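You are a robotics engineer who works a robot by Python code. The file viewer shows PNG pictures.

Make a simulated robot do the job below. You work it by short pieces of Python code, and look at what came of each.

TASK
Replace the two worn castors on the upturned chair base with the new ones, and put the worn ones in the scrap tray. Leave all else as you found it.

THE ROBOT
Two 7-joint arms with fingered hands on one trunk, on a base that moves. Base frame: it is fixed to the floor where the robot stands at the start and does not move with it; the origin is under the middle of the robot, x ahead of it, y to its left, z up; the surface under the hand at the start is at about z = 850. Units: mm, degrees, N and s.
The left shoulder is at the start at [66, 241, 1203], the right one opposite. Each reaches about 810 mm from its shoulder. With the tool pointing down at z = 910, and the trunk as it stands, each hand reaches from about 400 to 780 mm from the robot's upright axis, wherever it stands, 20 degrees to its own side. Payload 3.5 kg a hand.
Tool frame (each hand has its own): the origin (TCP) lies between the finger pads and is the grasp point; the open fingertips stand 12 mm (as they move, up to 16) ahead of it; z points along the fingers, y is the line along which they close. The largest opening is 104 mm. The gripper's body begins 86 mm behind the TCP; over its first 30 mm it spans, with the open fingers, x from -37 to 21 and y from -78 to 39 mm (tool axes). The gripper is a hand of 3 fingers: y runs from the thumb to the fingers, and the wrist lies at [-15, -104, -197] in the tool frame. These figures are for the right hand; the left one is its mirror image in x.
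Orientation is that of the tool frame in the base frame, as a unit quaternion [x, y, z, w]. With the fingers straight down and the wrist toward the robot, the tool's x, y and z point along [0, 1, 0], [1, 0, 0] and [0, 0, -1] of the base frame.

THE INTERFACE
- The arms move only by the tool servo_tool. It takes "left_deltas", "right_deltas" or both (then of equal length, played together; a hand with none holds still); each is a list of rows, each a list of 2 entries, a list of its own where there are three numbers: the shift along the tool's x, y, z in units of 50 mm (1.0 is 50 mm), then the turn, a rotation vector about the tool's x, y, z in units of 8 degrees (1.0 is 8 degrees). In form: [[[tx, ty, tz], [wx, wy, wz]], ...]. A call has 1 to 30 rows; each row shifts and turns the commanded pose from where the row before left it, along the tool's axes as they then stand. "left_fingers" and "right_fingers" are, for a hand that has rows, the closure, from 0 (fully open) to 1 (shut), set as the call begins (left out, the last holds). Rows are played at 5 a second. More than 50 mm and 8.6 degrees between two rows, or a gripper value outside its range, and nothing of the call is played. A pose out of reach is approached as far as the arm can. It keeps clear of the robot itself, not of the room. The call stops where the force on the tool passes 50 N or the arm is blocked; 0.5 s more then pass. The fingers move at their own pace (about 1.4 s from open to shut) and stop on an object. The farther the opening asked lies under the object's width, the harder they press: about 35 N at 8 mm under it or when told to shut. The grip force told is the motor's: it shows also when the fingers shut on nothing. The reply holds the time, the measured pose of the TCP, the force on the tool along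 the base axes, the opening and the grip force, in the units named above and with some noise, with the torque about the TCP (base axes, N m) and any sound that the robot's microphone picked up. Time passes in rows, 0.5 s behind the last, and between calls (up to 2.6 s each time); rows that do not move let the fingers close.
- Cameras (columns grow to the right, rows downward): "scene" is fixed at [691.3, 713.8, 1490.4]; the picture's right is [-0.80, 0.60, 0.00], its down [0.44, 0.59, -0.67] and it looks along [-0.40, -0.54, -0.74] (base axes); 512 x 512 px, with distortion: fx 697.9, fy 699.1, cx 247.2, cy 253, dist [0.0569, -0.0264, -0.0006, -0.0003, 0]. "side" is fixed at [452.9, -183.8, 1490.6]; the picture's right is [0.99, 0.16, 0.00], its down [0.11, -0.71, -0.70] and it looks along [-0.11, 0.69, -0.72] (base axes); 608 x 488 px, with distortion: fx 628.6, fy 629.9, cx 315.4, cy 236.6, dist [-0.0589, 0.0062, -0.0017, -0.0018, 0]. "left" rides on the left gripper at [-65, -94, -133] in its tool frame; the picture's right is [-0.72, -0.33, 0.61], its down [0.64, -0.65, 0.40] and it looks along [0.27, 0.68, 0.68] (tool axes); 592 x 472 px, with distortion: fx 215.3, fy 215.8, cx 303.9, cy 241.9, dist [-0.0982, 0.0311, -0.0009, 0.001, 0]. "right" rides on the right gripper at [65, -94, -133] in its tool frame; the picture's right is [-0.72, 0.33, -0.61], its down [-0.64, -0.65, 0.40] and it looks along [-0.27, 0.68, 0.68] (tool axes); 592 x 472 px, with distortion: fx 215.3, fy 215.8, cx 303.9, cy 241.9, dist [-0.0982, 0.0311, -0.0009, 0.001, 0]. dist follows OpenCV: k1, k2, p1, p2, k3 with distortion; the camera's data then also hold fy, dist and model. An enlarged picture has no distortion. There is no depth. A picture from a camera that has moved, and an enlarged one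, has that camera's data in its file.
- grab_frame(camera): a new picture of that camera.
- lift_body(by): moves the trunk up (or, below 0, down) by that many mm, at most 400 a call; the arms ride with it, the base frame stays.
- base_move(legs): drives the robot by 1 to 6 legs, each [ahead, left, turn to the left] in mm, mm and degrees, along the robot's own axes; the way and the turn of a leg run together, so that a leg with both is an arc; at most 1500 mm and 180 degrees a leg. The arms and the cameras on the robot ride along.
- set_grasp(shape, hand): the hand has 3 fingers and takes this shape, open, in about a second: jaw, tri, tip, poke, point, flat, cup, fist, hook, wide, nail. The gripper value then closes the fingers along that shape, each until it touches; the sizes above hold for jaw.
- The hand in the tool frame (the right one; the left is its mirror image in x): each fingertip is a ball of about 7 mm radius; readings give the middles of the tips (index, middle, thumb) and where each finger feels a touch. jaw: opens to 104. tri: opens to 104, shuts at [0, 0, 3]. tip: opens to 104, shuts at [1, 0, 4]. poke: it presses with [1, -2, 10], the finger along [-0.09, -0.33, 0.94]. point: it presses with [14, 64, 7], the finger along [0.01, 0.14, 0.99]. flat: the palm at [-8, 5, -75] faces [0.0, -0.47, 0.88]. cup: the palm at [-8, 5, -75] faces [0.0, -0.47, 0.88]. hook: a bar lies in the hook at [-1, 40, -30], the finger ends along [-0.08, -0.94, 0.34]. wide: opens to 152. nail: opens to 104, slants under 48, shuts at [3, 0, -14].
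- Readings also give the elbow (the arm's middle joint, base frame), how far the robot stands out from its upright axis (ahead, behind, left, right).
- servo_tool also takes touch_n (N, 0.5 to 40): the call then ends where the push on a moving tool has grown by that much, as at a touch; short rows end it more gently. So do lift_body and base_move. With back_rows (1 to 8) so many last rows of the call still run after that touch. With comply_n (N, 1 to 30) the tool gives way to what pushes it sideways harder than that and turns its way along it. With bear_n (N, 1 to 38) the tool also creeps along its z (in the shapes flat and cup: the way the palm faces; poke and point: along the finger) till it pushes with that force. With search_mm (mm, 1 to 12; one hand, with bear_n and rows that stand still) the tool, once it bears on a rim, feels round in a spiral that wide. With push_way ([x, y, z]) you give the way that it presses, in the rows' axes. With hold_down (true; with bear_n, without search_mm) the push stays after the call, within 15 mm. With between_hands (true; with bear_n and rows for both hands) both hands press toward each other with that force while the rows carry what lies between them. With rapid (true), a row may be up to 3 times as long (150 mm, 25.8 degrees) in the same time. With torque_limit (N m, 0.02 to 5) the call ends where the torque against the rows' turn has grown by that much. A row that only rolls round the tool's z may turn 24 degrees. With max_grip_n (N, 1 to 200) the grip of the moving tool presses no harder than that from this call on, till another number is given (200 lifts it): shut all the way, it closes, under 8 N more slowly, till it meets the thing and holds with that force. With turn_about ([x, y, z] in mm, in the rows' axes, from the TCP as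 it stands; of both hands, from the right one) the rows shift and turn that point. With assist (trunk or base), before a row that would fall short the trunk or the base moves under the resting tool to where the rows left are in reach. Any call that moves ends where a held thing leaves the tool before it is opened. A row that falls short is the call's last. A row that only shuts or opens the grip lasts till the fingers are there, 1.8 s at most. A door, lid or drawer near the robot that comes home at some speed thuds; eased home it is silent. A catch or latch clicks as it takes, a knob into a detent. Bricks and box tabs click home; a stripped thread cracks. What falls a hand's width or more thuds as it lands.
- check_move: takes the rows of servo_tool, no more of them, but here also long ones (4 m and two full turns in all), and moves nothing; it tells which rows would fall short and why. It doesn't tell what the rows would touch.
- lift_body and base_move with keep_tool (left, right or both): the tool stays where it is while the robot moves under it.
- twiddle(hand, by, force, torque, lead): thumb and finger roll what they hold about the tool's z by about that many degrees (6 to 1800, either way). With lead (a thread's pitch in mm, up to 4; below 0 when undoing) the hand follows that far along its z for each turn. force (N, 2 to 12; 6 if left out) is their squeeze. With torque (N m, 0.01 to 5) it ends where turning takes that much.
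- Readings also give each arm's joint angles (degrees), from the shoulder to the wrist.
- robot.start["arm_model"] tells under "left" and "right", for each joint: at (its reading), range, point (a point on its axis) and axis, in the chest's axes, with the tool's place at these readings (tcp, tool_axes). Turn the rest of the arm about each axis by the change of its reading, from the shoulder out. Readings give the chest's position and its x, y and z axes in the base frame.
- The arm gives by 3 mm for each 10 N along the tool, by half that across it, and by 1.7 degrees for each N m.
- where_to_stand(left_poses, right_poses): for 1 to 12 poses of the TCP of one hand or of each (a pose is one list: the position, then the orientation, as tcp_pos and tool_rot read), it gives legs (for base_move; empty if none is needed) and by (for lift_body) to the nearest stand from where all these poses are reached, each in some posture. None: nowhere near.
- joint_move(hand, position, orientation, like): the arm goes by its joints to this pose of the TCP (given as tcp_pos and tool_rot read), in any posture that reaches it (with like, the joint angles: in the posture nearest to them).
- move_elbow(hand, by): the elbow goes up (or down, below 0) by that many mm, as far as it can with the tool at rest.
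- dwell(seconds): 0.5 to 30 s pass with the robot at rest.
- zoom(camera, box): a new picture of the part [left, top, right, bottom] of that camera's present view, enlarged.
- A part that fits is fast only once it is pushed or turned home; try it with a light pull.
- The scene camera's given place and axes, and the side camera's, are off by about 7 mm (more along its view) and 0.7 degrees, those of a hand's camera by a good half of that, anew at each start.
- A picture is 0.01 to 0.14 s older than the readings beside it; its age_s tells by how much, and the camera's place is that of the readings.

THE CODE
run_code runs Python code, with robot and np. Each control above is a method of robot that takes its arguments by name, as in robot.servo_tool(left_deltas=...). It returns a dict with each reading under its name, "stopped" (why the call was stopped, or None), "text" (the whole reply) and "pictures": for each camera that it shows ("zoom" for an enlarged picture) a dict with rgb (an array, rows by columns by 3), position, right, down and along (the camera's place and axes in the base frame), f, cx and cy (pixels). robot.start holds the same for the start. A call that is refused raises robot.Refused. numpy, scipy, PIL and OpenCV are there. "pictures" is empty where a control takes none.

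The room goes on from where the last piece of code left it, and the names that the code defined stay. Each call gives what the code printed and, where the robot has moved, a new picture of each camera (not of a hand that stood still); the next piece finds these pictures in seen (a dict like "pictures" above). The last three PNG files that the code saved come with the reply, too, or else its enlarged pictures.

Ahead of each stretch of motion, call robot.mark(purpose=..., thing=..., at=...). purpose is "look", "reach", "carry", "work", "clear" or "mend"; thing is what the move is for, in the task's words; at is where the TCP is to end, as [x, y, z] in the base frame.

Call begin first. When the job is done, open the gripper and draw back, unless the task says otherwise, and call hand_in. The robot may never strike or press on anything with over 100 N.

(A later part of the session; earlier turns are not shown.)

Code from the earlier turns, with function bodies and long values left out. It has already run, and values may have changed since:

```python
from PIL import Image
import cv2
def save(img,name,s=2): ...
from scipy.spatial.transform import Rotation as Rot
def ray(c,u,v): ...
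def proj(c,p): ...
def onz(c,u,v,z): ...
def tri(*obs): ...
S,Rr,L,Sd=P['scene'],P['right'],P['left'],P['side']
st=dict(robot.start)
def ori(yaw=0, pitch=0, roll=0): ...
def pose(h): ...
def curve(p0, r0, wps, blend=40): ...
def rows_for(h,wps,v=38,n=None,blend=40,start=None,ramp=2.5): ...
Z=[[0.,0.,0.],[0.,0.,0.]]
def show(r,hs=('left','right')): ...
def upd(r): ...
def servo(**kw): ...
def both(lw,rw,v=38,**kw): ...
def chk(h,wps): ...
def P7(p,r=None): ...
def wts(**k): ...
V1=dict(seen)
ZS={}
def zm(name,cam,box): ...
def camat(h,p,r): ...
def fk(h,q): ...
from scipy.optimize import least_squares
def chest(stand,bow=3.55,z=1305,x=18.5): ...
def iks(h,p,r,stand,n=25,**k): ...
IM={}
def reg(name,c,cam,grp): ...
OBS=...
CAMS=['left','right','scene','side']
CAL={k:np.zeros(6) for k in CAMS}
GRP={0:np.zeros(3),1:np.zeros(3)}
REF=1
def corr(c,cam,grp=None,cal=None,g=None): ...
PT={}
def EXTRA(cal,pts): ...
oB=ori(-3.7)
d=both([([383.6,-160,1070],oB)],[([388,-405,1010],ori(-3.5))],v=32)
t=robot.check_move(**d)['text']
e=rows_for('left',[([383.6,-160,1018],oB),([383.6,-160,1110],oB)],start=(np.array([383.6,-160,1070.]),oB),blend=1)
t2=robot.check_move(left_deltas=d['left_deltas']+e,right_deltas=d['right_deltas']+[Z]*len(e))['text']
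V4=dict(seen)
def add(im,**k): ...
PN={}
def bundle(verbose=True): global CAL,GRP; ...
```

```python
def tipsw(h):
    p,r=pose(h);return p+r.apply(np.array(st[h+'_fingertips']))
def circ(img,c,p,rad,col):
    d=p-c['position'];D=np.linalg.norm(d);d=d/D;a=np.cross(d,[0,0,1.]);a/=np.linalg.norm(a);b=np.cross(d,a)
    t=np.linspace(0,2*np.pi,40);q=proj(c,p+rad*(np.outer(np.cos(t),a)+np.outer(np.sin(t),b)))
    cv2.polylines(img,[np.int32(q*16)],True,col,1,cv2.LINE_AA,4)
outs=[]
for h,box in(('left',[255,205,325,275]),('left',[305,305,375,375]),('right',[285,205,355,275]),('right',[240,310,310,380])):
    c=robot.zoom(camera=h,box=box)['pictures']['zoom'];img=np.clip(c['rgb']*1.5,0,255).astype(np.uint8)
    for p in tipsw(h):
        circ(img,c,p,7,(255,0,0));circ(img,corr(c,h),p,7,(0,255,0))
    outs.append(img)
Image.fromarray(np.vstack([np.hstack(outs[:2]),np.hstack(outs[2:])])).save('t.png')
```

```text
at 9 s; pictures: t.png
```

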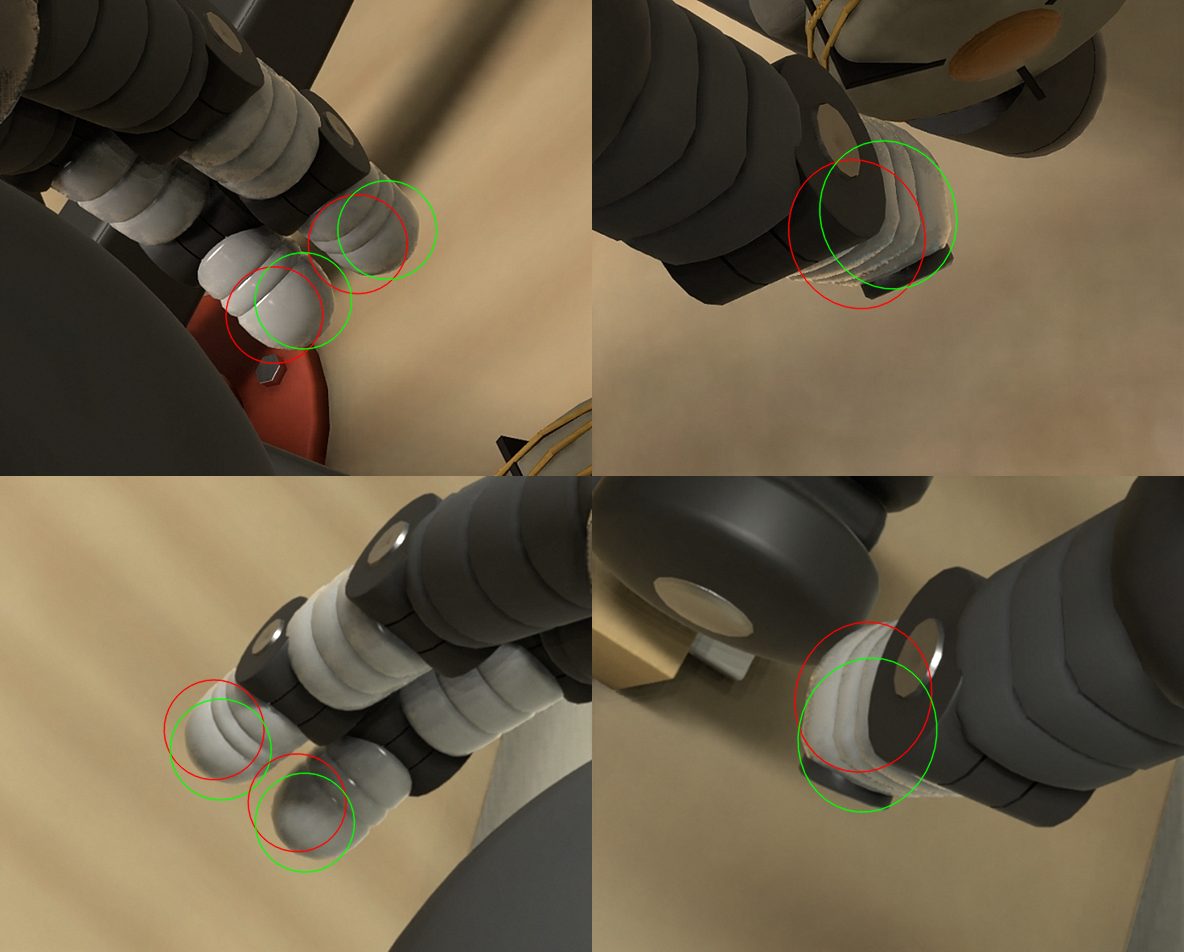

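```python
TZ={}
TZ['left']=(robot.zoom(camera='left',box=[255,205,325,275])['pictures']['zoom'],tipsw('left')[:2],np.array([[375,232],[289,305.]]))
TZ['right']=(robot.zoom(camera='right',box=[285,205,355,275])['pictures']['zoom'],tipsw('right')[:2],np.array([[230,262],[318,336.]]))
def EXTRA(cal,pts):
    res=[]
    for h,(c,p,uv) in TZ.items():
        res+=list(((proj(corr(c,h,None,cal),p)-uv)/7/0.6).ravel())
    return res
bundle()
```

```text
Bc3 l2B [ 0.6 -0.6]
Bc3i l3B [ 0.5 -0.4]
N1fork l4N [1.  0.5]
blkFL r1 [0.9 1.9]
blkFL r2N [-0.8  1.3]
blkNL r2N [ 0.2 -1.5]
N2fork r3N [-0.2 -1.4]
blkFL r4N [-3.5 -1.4]
N2cap r4N [0.5 0.9]
cost 88.12843224141422
{'left': array([-1.32,  1.96, -0.61,  0.15, -0.14, -0.11]), 'right': array([ 0.1 , -2.64,  2.1 , -0.42, -0.24, -0.09]), 'scene': array([-2.06,  1.4 , -0.28,  0.04, -0.42, -0.05]), 'side': array([-0.,  0., -0., -0., -0.,  0.])} {1: array([0., 0., 0.]), 0: array([-0.62,  0.51, -0.15])}
Bc1 [ 362.2 -149.3 1037.2]
Bc1i [ 376.3 -150.7 1037. ]
Bc2 [ 359.9 -189.5 1026.4]
Bc3 [ 407.9 -162.  1042.8]
Bc3i [ 394.2 -161.4 1043. ]
Bcap [ 361.3 -165.8 1018.6]
screw [ 395.1 -256.7  858.5]
br1 [ 384.  -246.7  854.3]
br2 [ 407.8 -248.3  853.5]
blkFL [ 416.5 -269.4  886.6]
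blkNL [ 370.2 -268.2  879.1]
blkNLb [ 370.3 -268.   850.7]
blkNR [ 362.2 -430.3  876.1]
N1cap [ 369.  -323.5  918.1]
N2cap [ 364.1 -414.7  916.7]
N1fork [ 392.8 -297.   926.9]
N2fork [ 389.5 -389.2  923.2]
Fcap [ 680.9 -290.8 1024.3]
hub [639.8  16.5 956.2]
Acap [ 724.1  281.8 1019. ]
L0 [-0.01 -0.   -0.    0.01 -0.01 -0.01]
L1 [-0.02 -0.    0.02 -0.01 -0.03 -0.02]
L2 [-0.02  0.01  0.   -0.08 -0.12 -0.01]
R0 [-0.   -0.02 -0.02  0.04 -0.    0.01]
R1 [-0.01  0.02 -0.01 -0.02 -0.   -0.02]
R2 [-0.01  0.02  0.01 -0.13 -0.04 -0.04]
l1 [ 0.03  0.02  0.01 -0.01  0.03  0.02]
l2B [-0.01 -0.01  0.08  0.01 -0.1   0.03]
l3B [ 0.39 -0.41 -0.23  0.25  0.    0.07]
l3F [ 0.01 -0.08 -0.04  0.26  0.01 -0.  ]
l3N [ 0.08 -0.1   0.01  0.    0.03 -0.15]
l4B [ 0.12  0.17 -0.08 -0.17  0.05  0.  ]
l4N [ 0.14  0.08 -0.02 -0.09  0.07  0.  ]
r1 [-0.1   0.01  0.05 -0.04 -0.05  0.03]
r2B [ 0.01  0.19 -0.05 -0.1  -0.   -0.11]
r2N [ 0.01  0.04 -0.01 -0.06 -0.01 -0.09]
r3B [ 0.18 -0.15  0.1   0.11  0.36  0.1 ]
r3F [ 0.02 -0.08 -0.05  0.28  0.01  0.03]
r3N [ 0.08 -0.05  0.08  0.04  0.25  0.07]
r4N [ 0.07  0.23 -0.22 -0.3  -0.06 -0.06]
at 9 s; pictures: 054_zoom.png, 055_zoom.png
```

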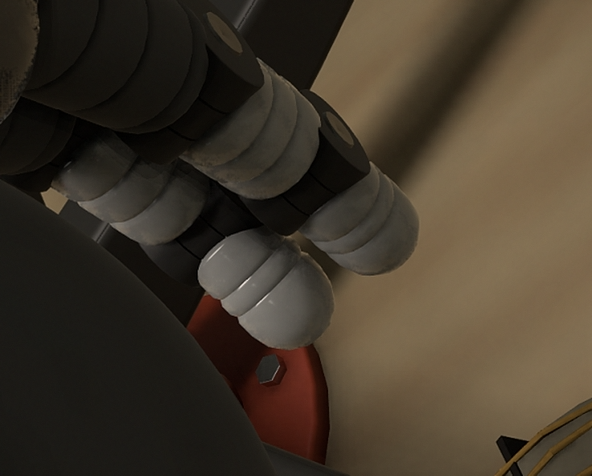

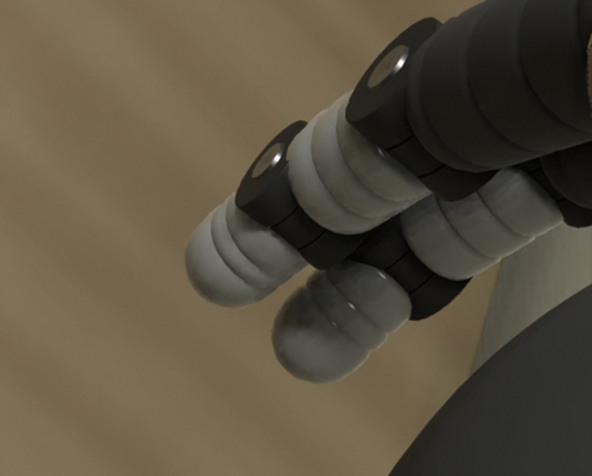

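```python
_ls=least_squares
def least_squares(f,x0,**k):
    if k.get('loss')=='soft_l1':
        x=np.array(x0,float)
        for it in range(7):
            r0=f(x);J=np.stack([(f(x+1e-4*np.eye(len(x))[i])-r0)/1e-4 for i in range(len(x))],1)
            w=np.ones(len(r0)) if it<2 else (1+(r0/1.5)**2)**-.25
            x=x-np.linalg.lstsq(J*w[:,None],r0*w,rcond=None)[0]
        class O:pass
        s=O();s.x=x;s.cost=.5*np.sum(f(x)**2);s.cov=np.linalg.pinv(J.T@J);globals()['LAST']=s;return s
    return _ls(f,x0,**k)
bundle()
print(np.sqrt(np.diag(LAST.cov))[:12], np.sqrt(np.diag(LAST.cov))[-60:].reshape(-1,3))
```

```text
N1fork l4N [1.1 0.6]
blkNL r2N [ 0.2 -1.7]
N2fork r3N [-0.2 -1.8]
cost 53.30057631116914
{'left': array([-0.34,  2.27,  1.36,  0.1 , -0.55, -0.11]), 'right': array([-1.23, -1.73,  4.25, -0.1 , -0.24,  0.21]), 'scene': array([-2.34,  1.71, -0.3 , -0.33, -0.55, -0.23]), 'side': array([ 0., -0.,  0., -0., -0., -0.])} {1: array([0., 0., 0.]), 0: array([-0.35,  0.34, -0.07])}
Bc1 [ 364.5 -147.7 1034.6]
Bc1i [ 378.7 -149.1 1034.4]
Bc2 [ 362.4 -188.  1023.6]
Bc3 [ 410.9 -160.3 1039.6]
Bc3i [ 397.  -159.7 1039.9]
Bcap [ 363.7 -164.2 1016. ]
screw [ 398.7 -254.4  855.4]
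br1 [ 387.5 -244.5  851.3]
br2 [ 410.8 -245.9  851.9]
blkFL [ 422.4 -268.5  879.2]
blkNL [ 373.4 -265.9  877.2]
blkNLb [ 373.4 -265.6  849.3]
blkNR [ 364.9 -426.7  875.3]
N1cap [ 371.7 -321.4  916.4]
N2cap [ 366.6 -411.6  915.7]
N1fork [ 395.5 -295.1  924.8]
N2fork [ 392.7 -387.1  921. ]
Fcap [ 695.8 -293.9 1015.7]
hub [643.3  19.1 953.1]
Acap [ 731.7  284.3 1016. ]
L0 [-0.04  0.02  0.02 -0.01 -0.01 -0.01]
L1 [-0.06 -0.02  0.03 -0.   -0.02 -0.02]
L2 [-0.4   0.42 -0.05 -0.11 -0.11 -0.02]
R0 [ 0.06 -0.01  0.    0.    0.01  0.01]
R1 [ 0.01  0.09 -0.   -0.03  0.   -0.01]
R2 [-0.11  0.78  0.14 -0.24  0.   -0.11]
l1 [ 0.02 -0.02 -0.01  0.01  0.01  0.  ]
l2B [-0.23  0.16  0.25 -0.01 -0.02  0.01]
l3B [ 0.16 -0.08 -0.26  0.03  0.01  0.01]
l3F [-0.04 -0.02 -0.01  0.01 -0.01 -0.01]
l3N [ 0.04 -0.01 -0.14 -0.01  0.03 -0.04]
l4B [ 0.07  0.36  0.07 -0.04  0.01  0.01]
l4N [ 0.15  0.17  0.09 -0.02 -0.02  0.02]
r1 [ 0.01 -0.12  0.06  0.07 -0.02  0.  ]
r2B [ 0.11  0.29 -0.14 -0.03 -0.   -0.04]
r2N [ 0.17  0.01 -0.12 -0.07  0.02 -0.04]
r3B [ 0.24 -0.59  0.32  0.05  0.07  0.05]
r3F [-0.05  0.03  0.01 -0.01 -0.01 -0.01]
r3N [-0.02 -0.37  0.25  0.08  0.02  0.06]
r4N [-0.15  0.17 -0.29 -0.02 -0.06  0.  ]
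[0.66 0.68 1.   0.16 0.15 0.12 0.72 0.63 1.01 0.15 0.17 0.11] [[0.79 0.53 1.02]
 [0.81 0.53 1.01]
 [0.8  0.54 1.09]
 [0.85 0.52 0.98]
 [0.84 0.52 0.98]
 [0.8  0.54 1.09]
 [0.99 0.71 1.61]
 [0.97 0.71 1.6 ]
 [1.04 0.71 1.74]
 [1.04 0.69 1.49]
 [0.93 0.68 1.57]
 [0.97 0.72 1.72]
 [1.14 1.45 2.57]
 [0.95 0.72 1.66]
 [1.09 1.29 2.22]
 [0.97 0.65 1.51]
 [1.15 1.08 2.01]
 [4.56 1.86 2.65]
 [2.64 1.83 2.54]
 [3.24 1.55 1.89]]
at 9 s; pictures: none, as the robot has not moved
```

```python
robot.mark(purpose='reach',thing='near worn castor',at=[387.5,-161,1016])
r=servo(left_deltas=rows_for('left',[([387.5,-161,1016],oB)],v=16,start=(np.array([383.6,-160,1070.]),oB)))
if not r['stopped']: r=servo(left_deltas=[Z,Z,Z],left_fingers=1.0)
```

```text
t 10.6 stopped: None
left [388.8, -161.3, 1016.0] rot [ 0.1  0.1 -3.6] F [0.6, 0.4, -0.2] T [-0.04, -0.01, 0.05] open 83.2 grip 0.0 elbow [404.5, 110.3, 1240.1] q [82.2, -8.8, -95.9, 86.1, 46.0, -102.1, 115.2]
right [388.0, -405.6, 1009.8] rot [ 0.1  0.4 -3.6] F [-0.2, 0.1, 0.2] T [0.0, -0.01, 0.01] open 83.3 grip 0.0 elbow [21.0, -434.6, 1300.8] q [95.5, 60.9, -110.7, 96.3, -105.3, 36.0, -157.2]
   left_fingertips: [[-5.8, 47.8, 3.7], [10.9, 48.6, 3.8], [-0.1, -49.4, 2.3]]
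   right_fingertips: [[6.1, 47.7, 3.9], [-10.4, 47.8, 3.8], [-0.6, -48.5, 3.3]]
   left joints allow a turn about the tool's z of: [170.0, -40.0]
   robot x, y, heading: [33.4, 100.8, -24.9]
   chest position: [56.6, 92.2, 1304.2]
   stops so far: 1
t 13.4 stopped: None
left [390.4, -159.0, 1016.2] rot [ 0.1  0.1 -3.1] F [2.8, 3.5, 0.6] T [-0.02, 0.1, 0.31] open 28.4 grip 34.7 elbow [402.3, 113.2, 1243.8] q [82.2, -8.7, -95.9, 86.1, 46.1, -102.3, 115.5]
right [388.3, -405.4, 1009.3] rot [ 0.1  0.4 -3.6] F [0.3, 0.5, -0.4] T [-0.01, 0.01, 0.02] open 83.3 grip 0.0 elbow [21.0, -434.6, 1300.8] q [95.5, 60.9, -110.7, 96.3, -105.3, 36.0, -157.2]
   left_mean force: [0.5, 0.33, 0.08]
   left_fingertips: [[-13.0, 19.8, 3.9], [11.9, 20.6, 4.4], [-2.1, -31.6, 2.4]]
   left_touch: [[-13.3, 17.3, 3.3], [10.3, 16.3, 3.8], [-1.6, -27.0, 3.1]]
   right_mean force: [0.09, -0.02, -0.1]
   right_fingertips: [[6.1, 47.7, 3.9], [-10.4, 47.8, 3.8], [-0.6, -48.5, 3.3]]
   left joints allow a turn about the tool's z of: [170.0, -40.0]
   robot x, y, heading: [33.5, 100.9, -24.9]
   chest position: [56.6, 92.6, 1305.0]
   stops so far: 1
at 13 s; pictures: scene, left, side
```

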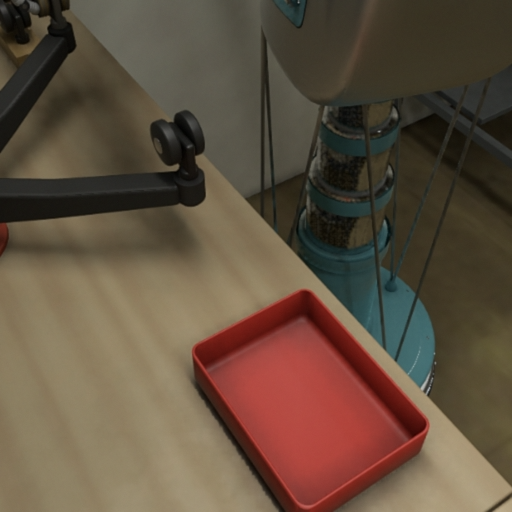

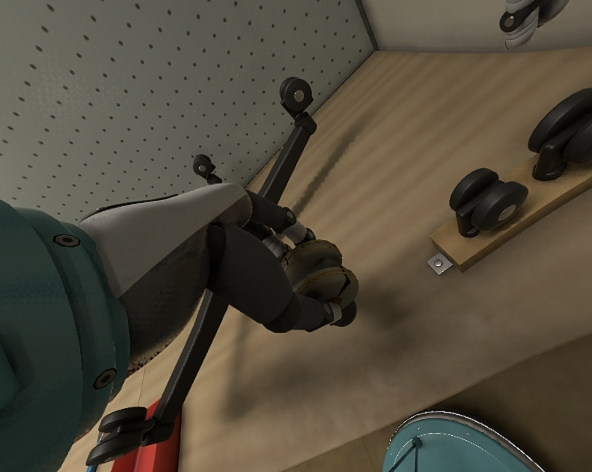

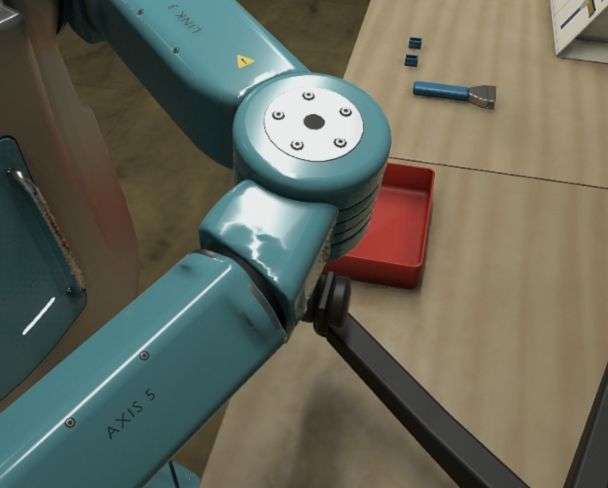

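```python
V5=dict(seen)
zm('l5B','left',[255,210,385,340])
robot.mark(purpose='work',thing='near worn castor',at=[387.5,-161,1032])
r=servo(left_deltas=[[[0,0,-2.7/50],[0,0,0]]]*6,touch_n=40)
zm('l6B','left',[255,210,385,340]);zm('s6','scene',[0,0,90,90]);
```

```text
t 15.1 stopped: None
left [388.6, -161.0, 1032.8] rot [ 0.1 -0.1 -3.6] F [-0.8, 0.3, -0.2] T [0.0, -0.01, -0.01] open 27.3 grip 35.0 elbow [409.0, 111.0, 1248.8] q [83.5, -8.7, -94.3, 87.1, 46.9, -103.6, 114.6]
right [387.3, -406.8, 1008.9] rot [ 0.1  0.4 -3.6] F [0.6, 0.2, -0.2] T [-0.01, 0.0, 0.02] open 83.3 grip 0.1 elbow [18.6, -435.3, 1299.6] q [95.4, 61.1, -110.7, 96.5, -105.5, 36.0, -157.1]
   left_fingertips: [[-11.2, 18.8, 3.3], [11.6, 22.1, 4.1], [1.5, -32.1, 2.9]]
   left_touch: [[-10.6, 16.3, 4.3], [10.5, 17.9, 3.6], [1.1, -27.7, 2.1]]
   right_fingertips: [[6.1, 47.7, 3.9], [-10.4, 47.8, 3.8], [-0.6, -48.5, 3.3]]
   left joints allow a turn about the tool's z of: [180.0, -40.0]
   robot x, y, heading: [33.4, 100.7, -24.9]
   chest position: [55.1, 91.0, 1304.3]
   heard: pop
   stops so far: 1
at 15 s; pictures: scene, left, side, l5B.png, l6B.png, s6.png
```

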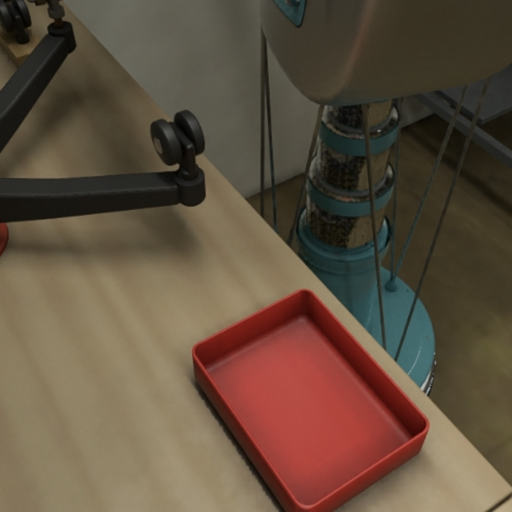

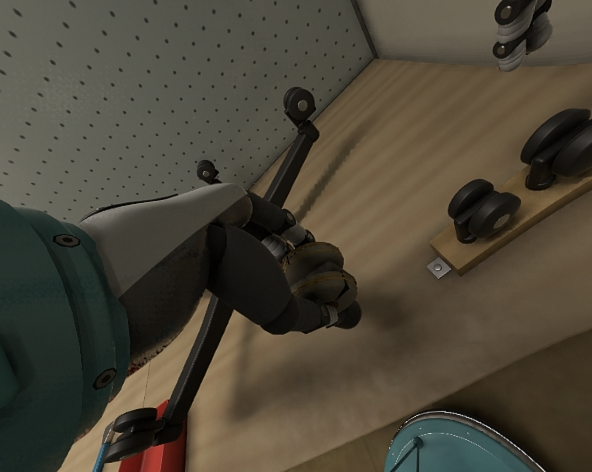

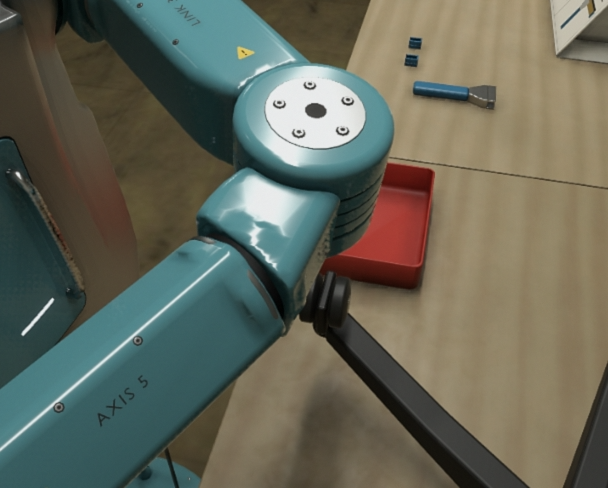

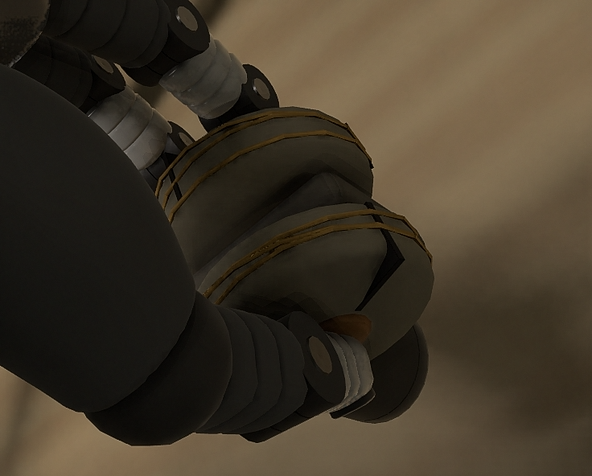

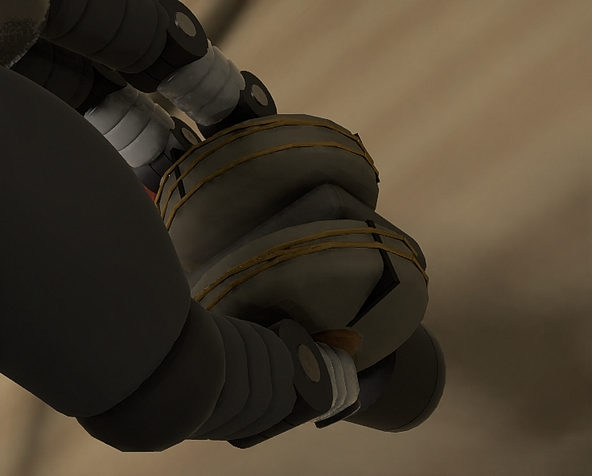

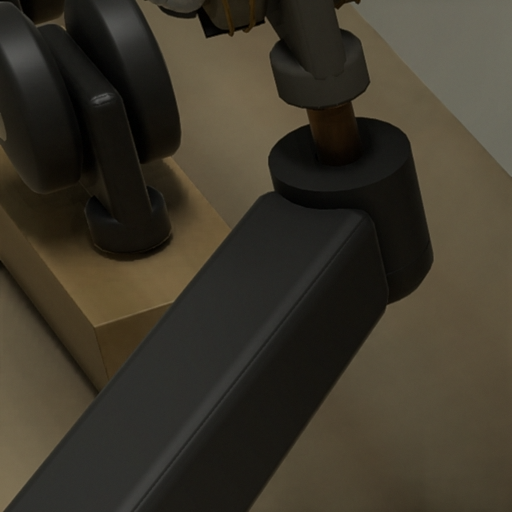

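```python
cS=corr(S,'scene')
for uv in((305,290),(194,350),(428,425)): print(onz(cS,*uv,900))
print([onz(corr(V1['left'],'left',0),*uv,900).round() for uv in((387,222),(438,281),(311,276))])
oT=ori(-3.7,roll=30); print(oT.apply([0,0,1]))
oT=oT if oT.apply([0,0,1])[1]>0 else ori(-3.7,roll=-30)
p0=np.array([387.5,-161,1032.2])
rows=rows_for('left',[([387.5,-161,1128],oB),([430,250,1128],oB),([448,490,1060],oT),([448,490,925],oT)],v=42,blend=55,start=(p0,oB),ramp=4)
print(len(rows));print(robot.check_move(left_deltas=rows)['text'])
p,r_=p0.copy(),oB
for w in rows:
    p=p+r_.apply(np.array(w[0])*50);r_=r_*Rot.from_rotvec(np.radians(np.array(w[1])*8));print(p.round(),end=' ')
```

```text
[366.46 366.22 900.  ]
[505.56 359.89 900.  ]
[376.17 556.65 900.  ]
[array([504., 359., 900.]), array([364., 365., 900.]), array([520., 549., 900.])]
[ 0.03  0.5  -0.87]
25
left hand would fall short: row 11, 12, 13, 14, 15, 16, 17, 18, 19 (row 11: joint 4 at its end (1 is at the shoulder); short by 37.0 mm and 0.0 degrees; another posture of the arm reaches the last pose; with assist the robot looks for a place from which the rows are in reach)
left fingertips at the last pose, as now bent (base frame): [[468.0, 481.0, 916.0], [472.0, 500.0, 927.0], [418.0, 495.0, 924.0]]
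[ 388. -161. 1042.] [ 388. -161. 1063.] [ 388. -160. 1092.] [ 389. -146. 1119.] [ 392. -115. 1128.] [ 396.  -74. 1128.] [ 401.  -34. 1128.] [ 405.    6. 1128.] [ 409.   47. 1128.] [ 413.   87. 1128.] [ 417.  128. 1128.] [ 422.  168. 1128.] [ 426.  209. 1128.] [ 429.  249. 1124.] [ 433.  288. 1117.] [ 436.  327. 1106.] [ 439.  366. 1095.] [ 442.  405. 1084.] [ 445.  444. 1073.] [ 447.  473. 1054.] [ 448.  488. 1025.] [448. 490. 986.] [448. 490. 955.] [448. 490. 935.] [448. 490. 925.]
at 15 s; pictures: scene, side
```

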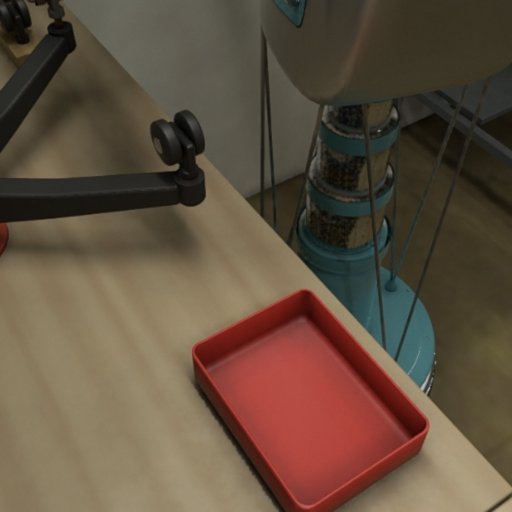

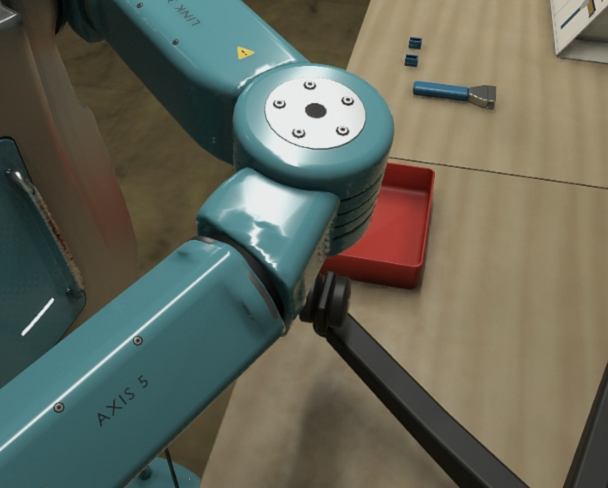

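```python
def trace(rows,p,r_):
    p=np.array(p,float);out=[]
    for w in rows:
        p=p+r_.apply(np.array(w[0])*50);r_=r_*Rot.from_rotvec(np.radians(np.array(w[1])*8));out.append(p.round().tolist())
    return out
rows=rows_for('left',[([387.5,-161,1100],oB),([530,60,1115],oB),([535,330,1095],oB),([457,492,1010],oT),([457,492,925],oT)],v=42,blend=60,start=(p0,oB),ramp=4.5)
t=robot.check_move(left_deltas=rows)['text'];print(len(rows),t);print(trace(rows,p0,oB))
if 'every row' in t:
    robot.mark(purpose='carry',thing='near worn castor to the scrap tray',at=[457,492,895])
    r=servo(left_deltas=rows)
```

```text
25 left hand would fall short: row 20 (row 20: joint 4 at its end (1 is at the shoulder); short by 31.0 mm and 5.0 degrees; another posture of the arm reaches the last pose; with assist the robot looks for a place from which the rows are in reach)
left fingertips at the last pose, as now bent (base frame): [[477.0, 483.0, 916.0], [481.0, 502.0, 927.0], [427.0, 497.0, 924.0]]
[[388.0, -161.0, 1041.0], [388.0, -161.0, 1060.0], [389.0, -158.0, 1084.0], [401.0, -140.0, 1101.0], [423.0, -106.0, 1104.0], [445.0, -72.0, 1106.0], [468.0, -37.0, 1108.0], [490.0, -2.0, 1111.0], [511.0, 33.0, 1113.0], [524.0, 70.0, 1113.0], [531.0, 110.0, 1111.0], [532.0, 151.0, 1108.0], [532.0, 192.0, 1105.0], [533.0, 233.0, 1102.0], [534.0, 274.0, 1099.0], [531.0, 314.0, 1093.0], [523.0, 351.0, 1082.0], [508.0, 386.0, 1066.0], [492.0, 419.0, 1048.0], [476.0, 453.0, 1031.0], [463.0, 480.0, 1009.0], [457.0, 491.0, 980.0], [457.0, 492.0, 953.0], [457.0, 492.0, 934.0], [457.0, 492.0, 925.0]]
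at 15 s; pictures: scene, side
```

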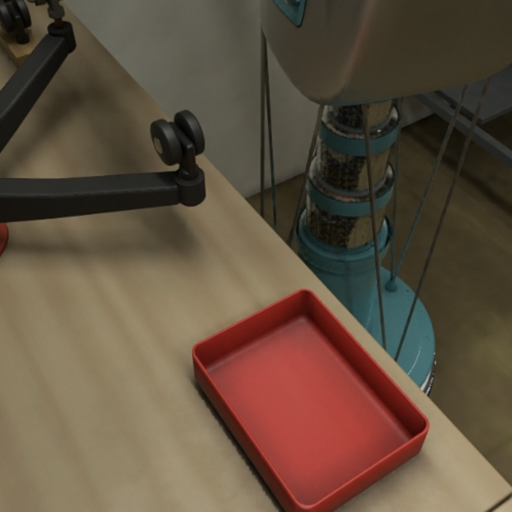

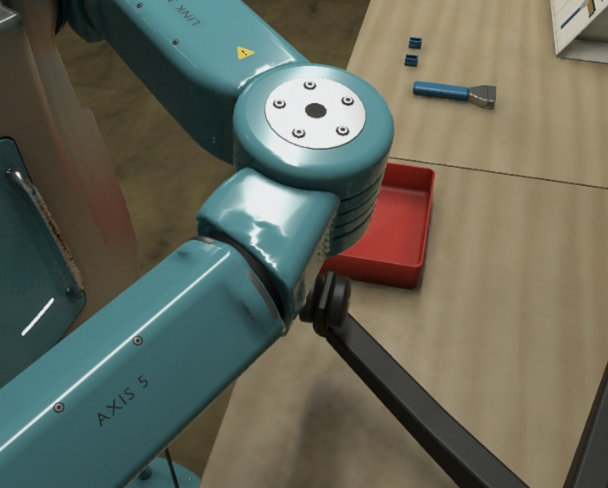

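```python
ok=None
for rl in(30,20,10):
    oT=ori(-3.7,roll=rl)
    rows=rows_for('left',[([387.5,-161,1100],oB),([530,60,1115],oB),([545,330,1090],oB),([495,470,1000],ori(-3.7,roll=rl*.4)),([457,492,950],oT),([457,492,920],oT)],v=40,blend=60,start=(p0,oB),ramp=4.5)
    t=robot.check_move(left_deltas=rows)['text'];print(rl,len(rows),t)
    if 'every row' in t: ok=rows;break
print(trace(rows,p0,oB))
if ok:
    robot.mark(purpose='carry',thing='near worn castor to the scrap tray',at=[457,492,895])
    r=servo(left_deltas=rows)
```

```text
30 27 every row is in reach
left fingertips at the last pose, as now bent (base frame): [[477.0, 483.0, 911.0], [481.0, 502.0, 922.0], [427.0, 497.0, 919.0]]
[[388.0, -161.0, 1041.0], [388.0, -161.0, 1058.0], [389.0, -159.0, 1082.0], [398.0, -144.0, 1099.0], [418.0, -113.0, 1103.0], [439.0, -81.0, 1105.0], [460.0, -49.0, 1108.0], [481.0, -16.0, 1110.0], [502.0, 16.0, 1112.0], [518.0, 50.0, 1113.0], [529.0, 86.0, 1112.0], [534.0, 123.0, 1109.0], [536.0, 162.0, 1106.0], [538.0, 200.0, 1102.0], [540.0, 238.0, 1098.0], [542.0, 277.0, 1095.0], [541.0, 314.0, 1088.0], [536.0, 348.0, 1075.0], [527.0, 380.0, 1058.0], [516.0, 411.0, 1038.0], [505.0, 442.0, 1018.0], [492.0, 465.0, 998.0], [478.0, 479.0, 978.0], [465.0, 487.0, 961.0], [458.0, 492.0, 945.0], [457.0, 492.0, 929.0], [457.0, 492.0, 920.0]]
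t 20.9 stopped: None
left [458.6, 492.0, 919.0] rot [30.1 -1.2 -3.4] F [-0.3, -1.0, -1.8] T [0.01, -0.01, -0.01] open 28.1 grip 34.8 elbow [262.2, 593.0, 1294.4] q [76.4, 102.5, -129.0, 132.5, -2.2, -69.4, 83.4]
right [387.8, -406.5, 1009.4] rot [ 0.   0.2 -3.6] F [-0.2, 0.5, -0.1] T [0.0, -0.01, 0.03] open 83.3 grip 0.0 elbow [22.3, -435.7, 1300.5] q [97.9, 61.2, -112.8, 97.1, -104.9, 35.6, -156.7]
   left_fingertips: [[-2.9, 21.2, 3.8], [12.6, 22.7, 3.8], [3.1, -30.4, 3.1]]
   left_touch: [[-3.7, 17.6, 3.4], [11.8, 17.9, 3.8], [3.3, -26.9, 2.7]]
   right_fingertips: [[6.1, 47.7, 3.9], [-10.4, 47.8, 3.8], [-0.6, -48.5, 3.3]]
   left joints allow a turn about the tool's z of: [250.0, -80.0]
   robot x, y, heading: [33.4, 100.8, -24.9]
   chest position: [55.4, 90.3, 1299.1]
   stops so far: 1
at 21 s; pictures: scene, left, side
```

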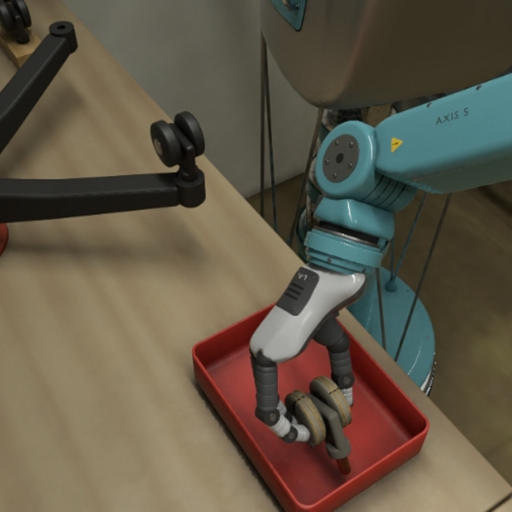

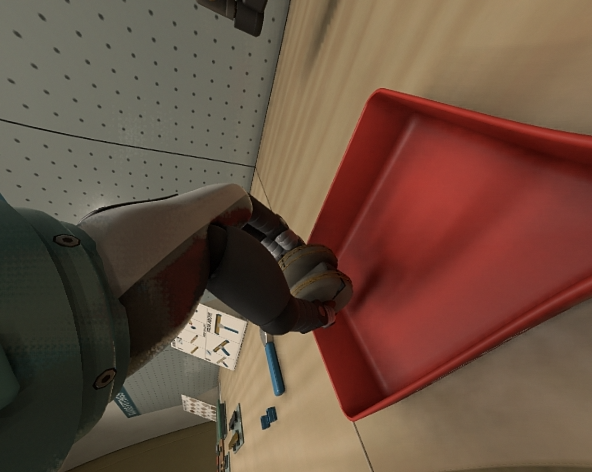

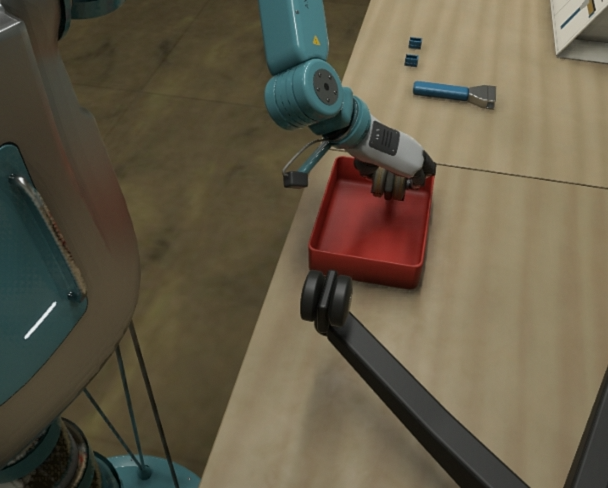

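```python
zm('s7','scene',[255,360,385,490]);zm('s7B','scene',[0,0,90,90]);
r=servo(left_deltas=rows_for('left',[([457,490,875],oT)],v=5,start=(np.array([457,492,920.]),oT),ramp=1),touch_n=3)
```

```text
t 23.1 stopped: stopped in row 8 (left hand): the force on the tool changed by as much as was asked; the commanded pose now lies on the row's line, as far along as the tool got
left [457.3, 492.0, 891.8] rot [30.2 -1.1 -3.4] F [-0.2, 0.5, -0.2] T [-0.02, -0.04, 0.01] open 27.7 grip 35.1 elbow [291.7, 580.0, 1286.0] q [73.6, 95.5, -132.4, 127.5, -5.2, -69.9, 91.6]
right [387.5, -406.6, 1009.4] rot [ 0.   0.2 -3.6] F [-0.2, -0.6, 0.2] T [-0.03, 0.02, -0.01] open 83.3 grip 0.0 elbow [16.8, -431.9, 1300.2] q [97.5, 61.0, -112.9, 96.8, -105.1, 35.2, -156.6]
   left_fingertips: [[-1.9, 21.5, 4.4], [13.7, 21.8, 3.5], [3.1, -30.4, 3.1]]
   left_touch: [[-2.2, 17.4, 3.5], [13.7, 17.1, 3.9], [3.2, -27.4, 2.6]]
   right_fingertips: [[6.1, 47.7, 3.9], [-10.4, 47.8, 3.8], [-0.6, -48.5, 3.3]]
   left joints allow a turn about the tool's z of: [60.0, -90.0]
   robot x, y, heading: [33.4, 100.8, -24.9]
   chest position: [55.7, 91.3, 1301.4]
   stops so far: 1
   stopped in row 8 (left hand): the force on the tool changed by as much as was asked; the commanded pose now lies on the row's line, as far along as the tool got
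at 23 s; pictures: scene, left, side, s7.png, s7B.png
```

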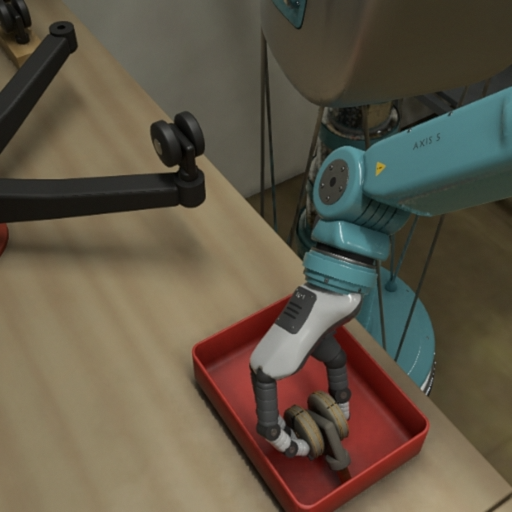

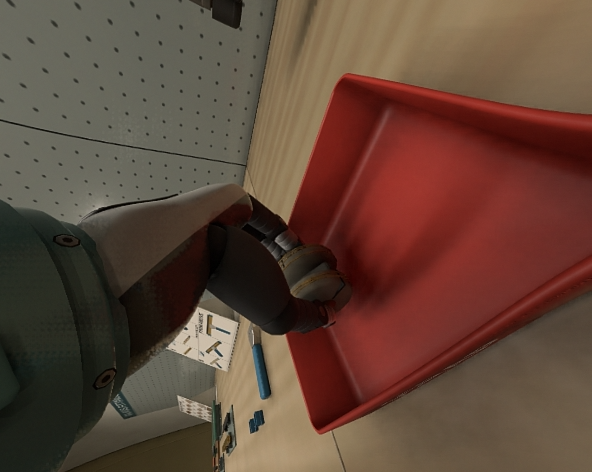

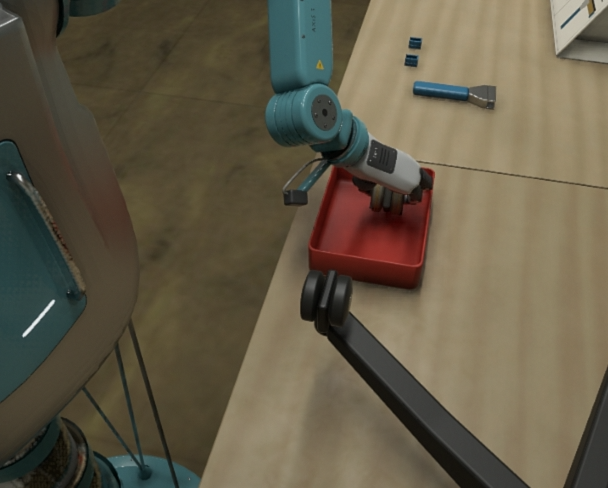

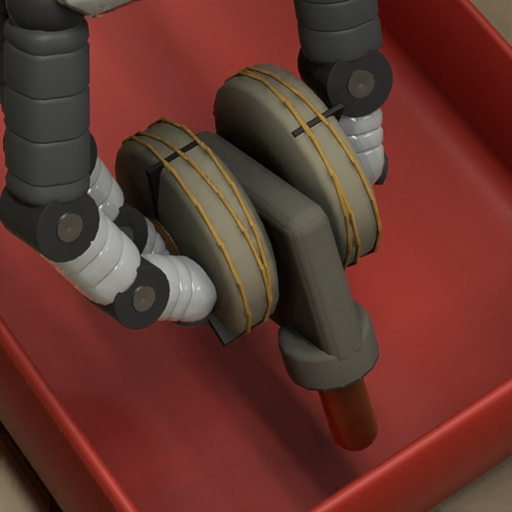

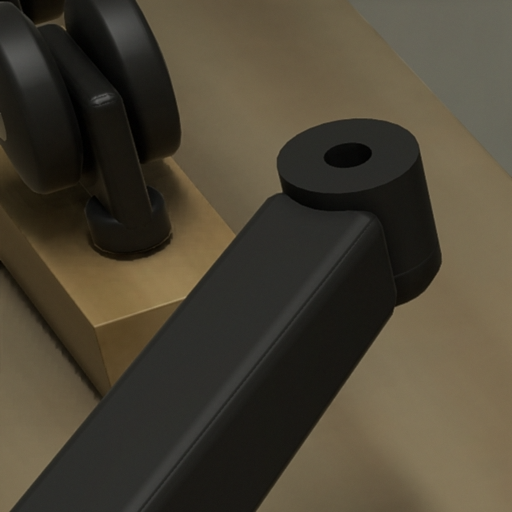

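```python
robot.mark(purpose='clear',thing='near worn castor in the scrap tray',at=[453,492,892])
p1,_=pose('left')
r=servo(left_deltas=rows_for('left',[(p1+[-4,0,0],oT)],n=3,start=(p1,oT),ramp=1),left_fingers=0.45)
p1=p1+[-4,0,0]
rows=rows_for('left',[(p1+[0,-10,75],oT),([600,420,1075],ori(-3.7,roll=8)),([755,287,1080],oB)],v=40,blend=60,start=(p1,oT),ramp=3.5)
e=rows_for('left',[([757,286,1014],oB),([757,286,1100],oB)],start=(np.array([755,287,1080.]),oB),blend=1)
t=robot.check_move(left_deltas=rows+e)['text'];print(len(rows),t);print(trace(rows,p1,oT))
```

```text
t 24.1 stopped: None
left [454.2, 490.7, 892.9] rot [30.2 -1.1 -3.4] F [0.1, -0.1, -0.1] T [0.01, 0.01, -0.02] open 52.2 grip 0.0 elbow [290.1, 581.6, 1284.8] q [73.2, 95.6, -132.7, 128.0, -5.8, -70.3, 92.1]
right [387.5, -405.9, 1009.3] rot [ 0.   0.2 -3.6] F [-0.8, 0.2, 0.3] T [-0.02, 0.0, -0.03] open 83.3 grip 0.1 elbow [16.8, -431.9, 1300.2] q [97.5, 61.0, -112.9, 96.8, -105.1, 35.2, -156.6]
   left_fingertips: [[-3.6, 31.4, 4.1], [13.5, 32.5, 4.0], [2.1, -36.9, 3.1]]
   right_fingertips: [[6.1, 47.7, 3.9], [-10.4, 47.8, 3.8], [-0.6, -48.5, 3.3]]
   left joints allow a turn about the tool's z of: [50.0, -90.0]
   robot x, y, heading: [33.4, 100.8, -24.9]
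   chest position: [55.9, 91.5, 1301.4]
   stops so far: 1
15 every row is in reach
left fingertips at the last pose, as now bent (base frame): [[790.0, 280.0, 1096.0], [791.0, 296.0, 1096.0], [722.0, 290.0, 1097.0]]
[[453.0, 491.0, 903.0], [453.0, 488.0, 924.0], [457.0, 482.0, 954.0], [475.0, 473.0, 982.0], [503.0, 461.0, 1004.0], [532.0, 449.0, 1025.0], [561.0, 436.0, 1046.0], [590.0, 421.0, 1063.0], [619.0, 402.0, 1073.0], [648.0, 379.0, 1077.0], [677.0, 354.0, 1077.0], [706.0, 329.0, 1078.0], [730.0, 308.0, 1079.0], [747.0, 294.0, 1080.0], [755.0, 287.0, 1080.0]]
at 24 s; pictures: scene, left, side
```

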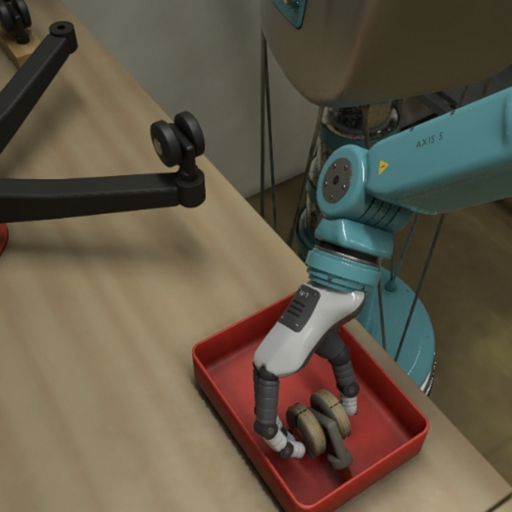

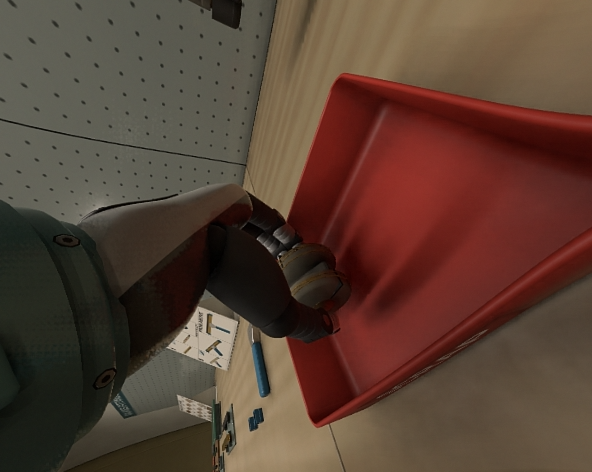

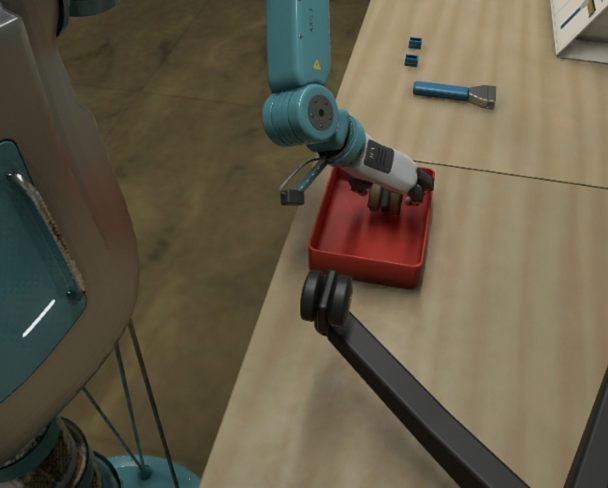

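```python
robot.mark(purpose='reach',thing='far worn castor',at=[755,287,1080])
r=servo(left_deltas=rows)
zm('l8A','left',[280,235,405,355]);
```

```text
t 27.6 stopped: None
left [756.7, 285.5, 1078.8] rot [ 0.   0.2 -3.6] F [-0.6, 0.6, -0.2] T [0.0, 0.0, -0.01] open 57.0 grip 0.0 elbow [423.9, 470.2, 1281.4] q [83.6, 64.1, -80.4, 80.8, 61.0, -61.6, 44.1]
right [387.5, -405.8, 1009.4] rot [ 0.   0.2 -3.6] F [-0.1, -0.8, 0.5] T [0.02, 0.02, 0.0] open 83.3 grip 0.1 elbow [20.0, -433.6, 1299.9] q [96.0, 61.1, -111.3, 96.6, -105.5, 35.6, -156.9]
   left_fingertips: [[-5.9, 35.9, 4.2], [10.8, 36.4, 4.1], [-0.1, -37.1, 2.6]]
   right_fingertips: [[6.1, 47.7, 3.9], [-10.4, 47.8, 3.8], [-0.6, -48.5, 3.3]]
   left joints allow a turn about the tool's z of: [70.0, -90.0]
   robot x, y, heading: [33.4, 100.8, -24.9]
   chest position: [55.8, 91.4, 1303.9]
   stops so far: 1
at 28 s; pictures: scene, left, side, l8A.png
```

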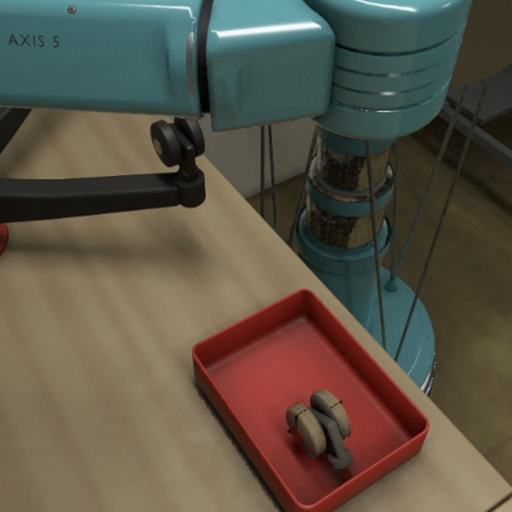

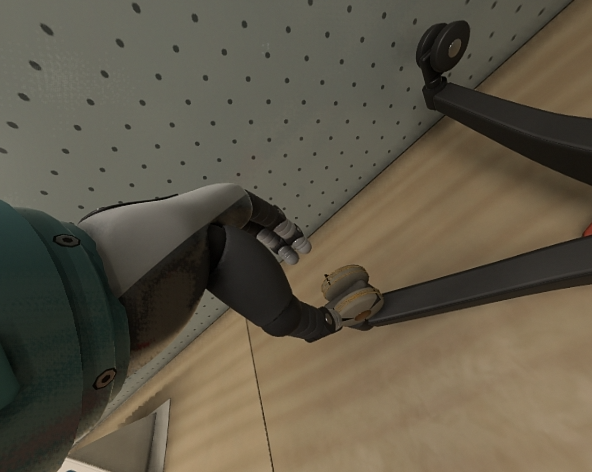

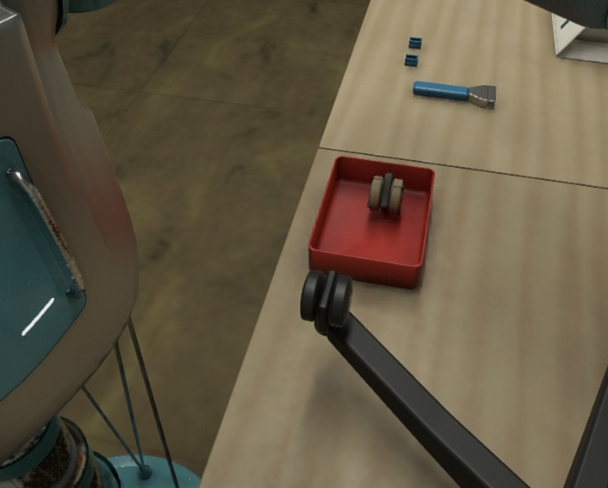

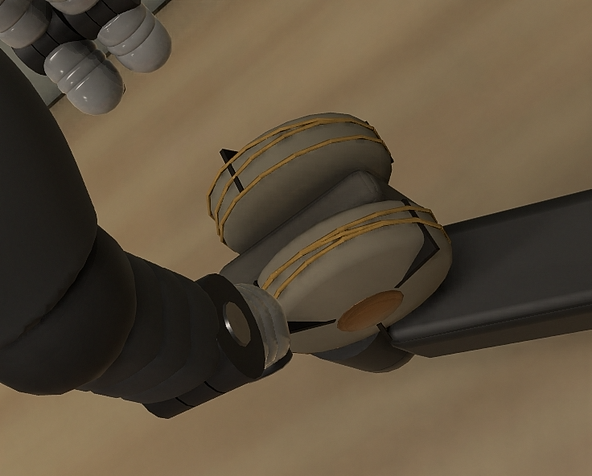

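```python
V8=dict(seen)
c=corr(ZS['l8A'],'left')
for n,uv in dict(Bcap=(371,311),Bc3=(220,150),Bc3i=(242,190),Bc2=(440,248)).items():
    q=onz(c,*uv,PT[n][2]);print(n,q,q-PT[n])
print(tri((c,371,311),(corr(*IM['l1']),318,217),(corr(*IM['R1']),228,108.5)))
```

```text
Bcap [ 735.23  284.1  1016.  ] [371.48 448.34   0.  ]
Bc3 [ 782.83  287.98 1039.58] [371.94 448.32   0.  ]
Bc3i [ 769.01  288.34 1039.9 ] [372.   448.07   0.  ]
Bc2 [ 733.73  260.31 1023.64] [371.33 448.35   0.  ]
(array([ 735.1,  284.5, 1015. ]), [0.5, 0.9, 0.8])
at 28 s; pictures: none, as the robot has not moved
```

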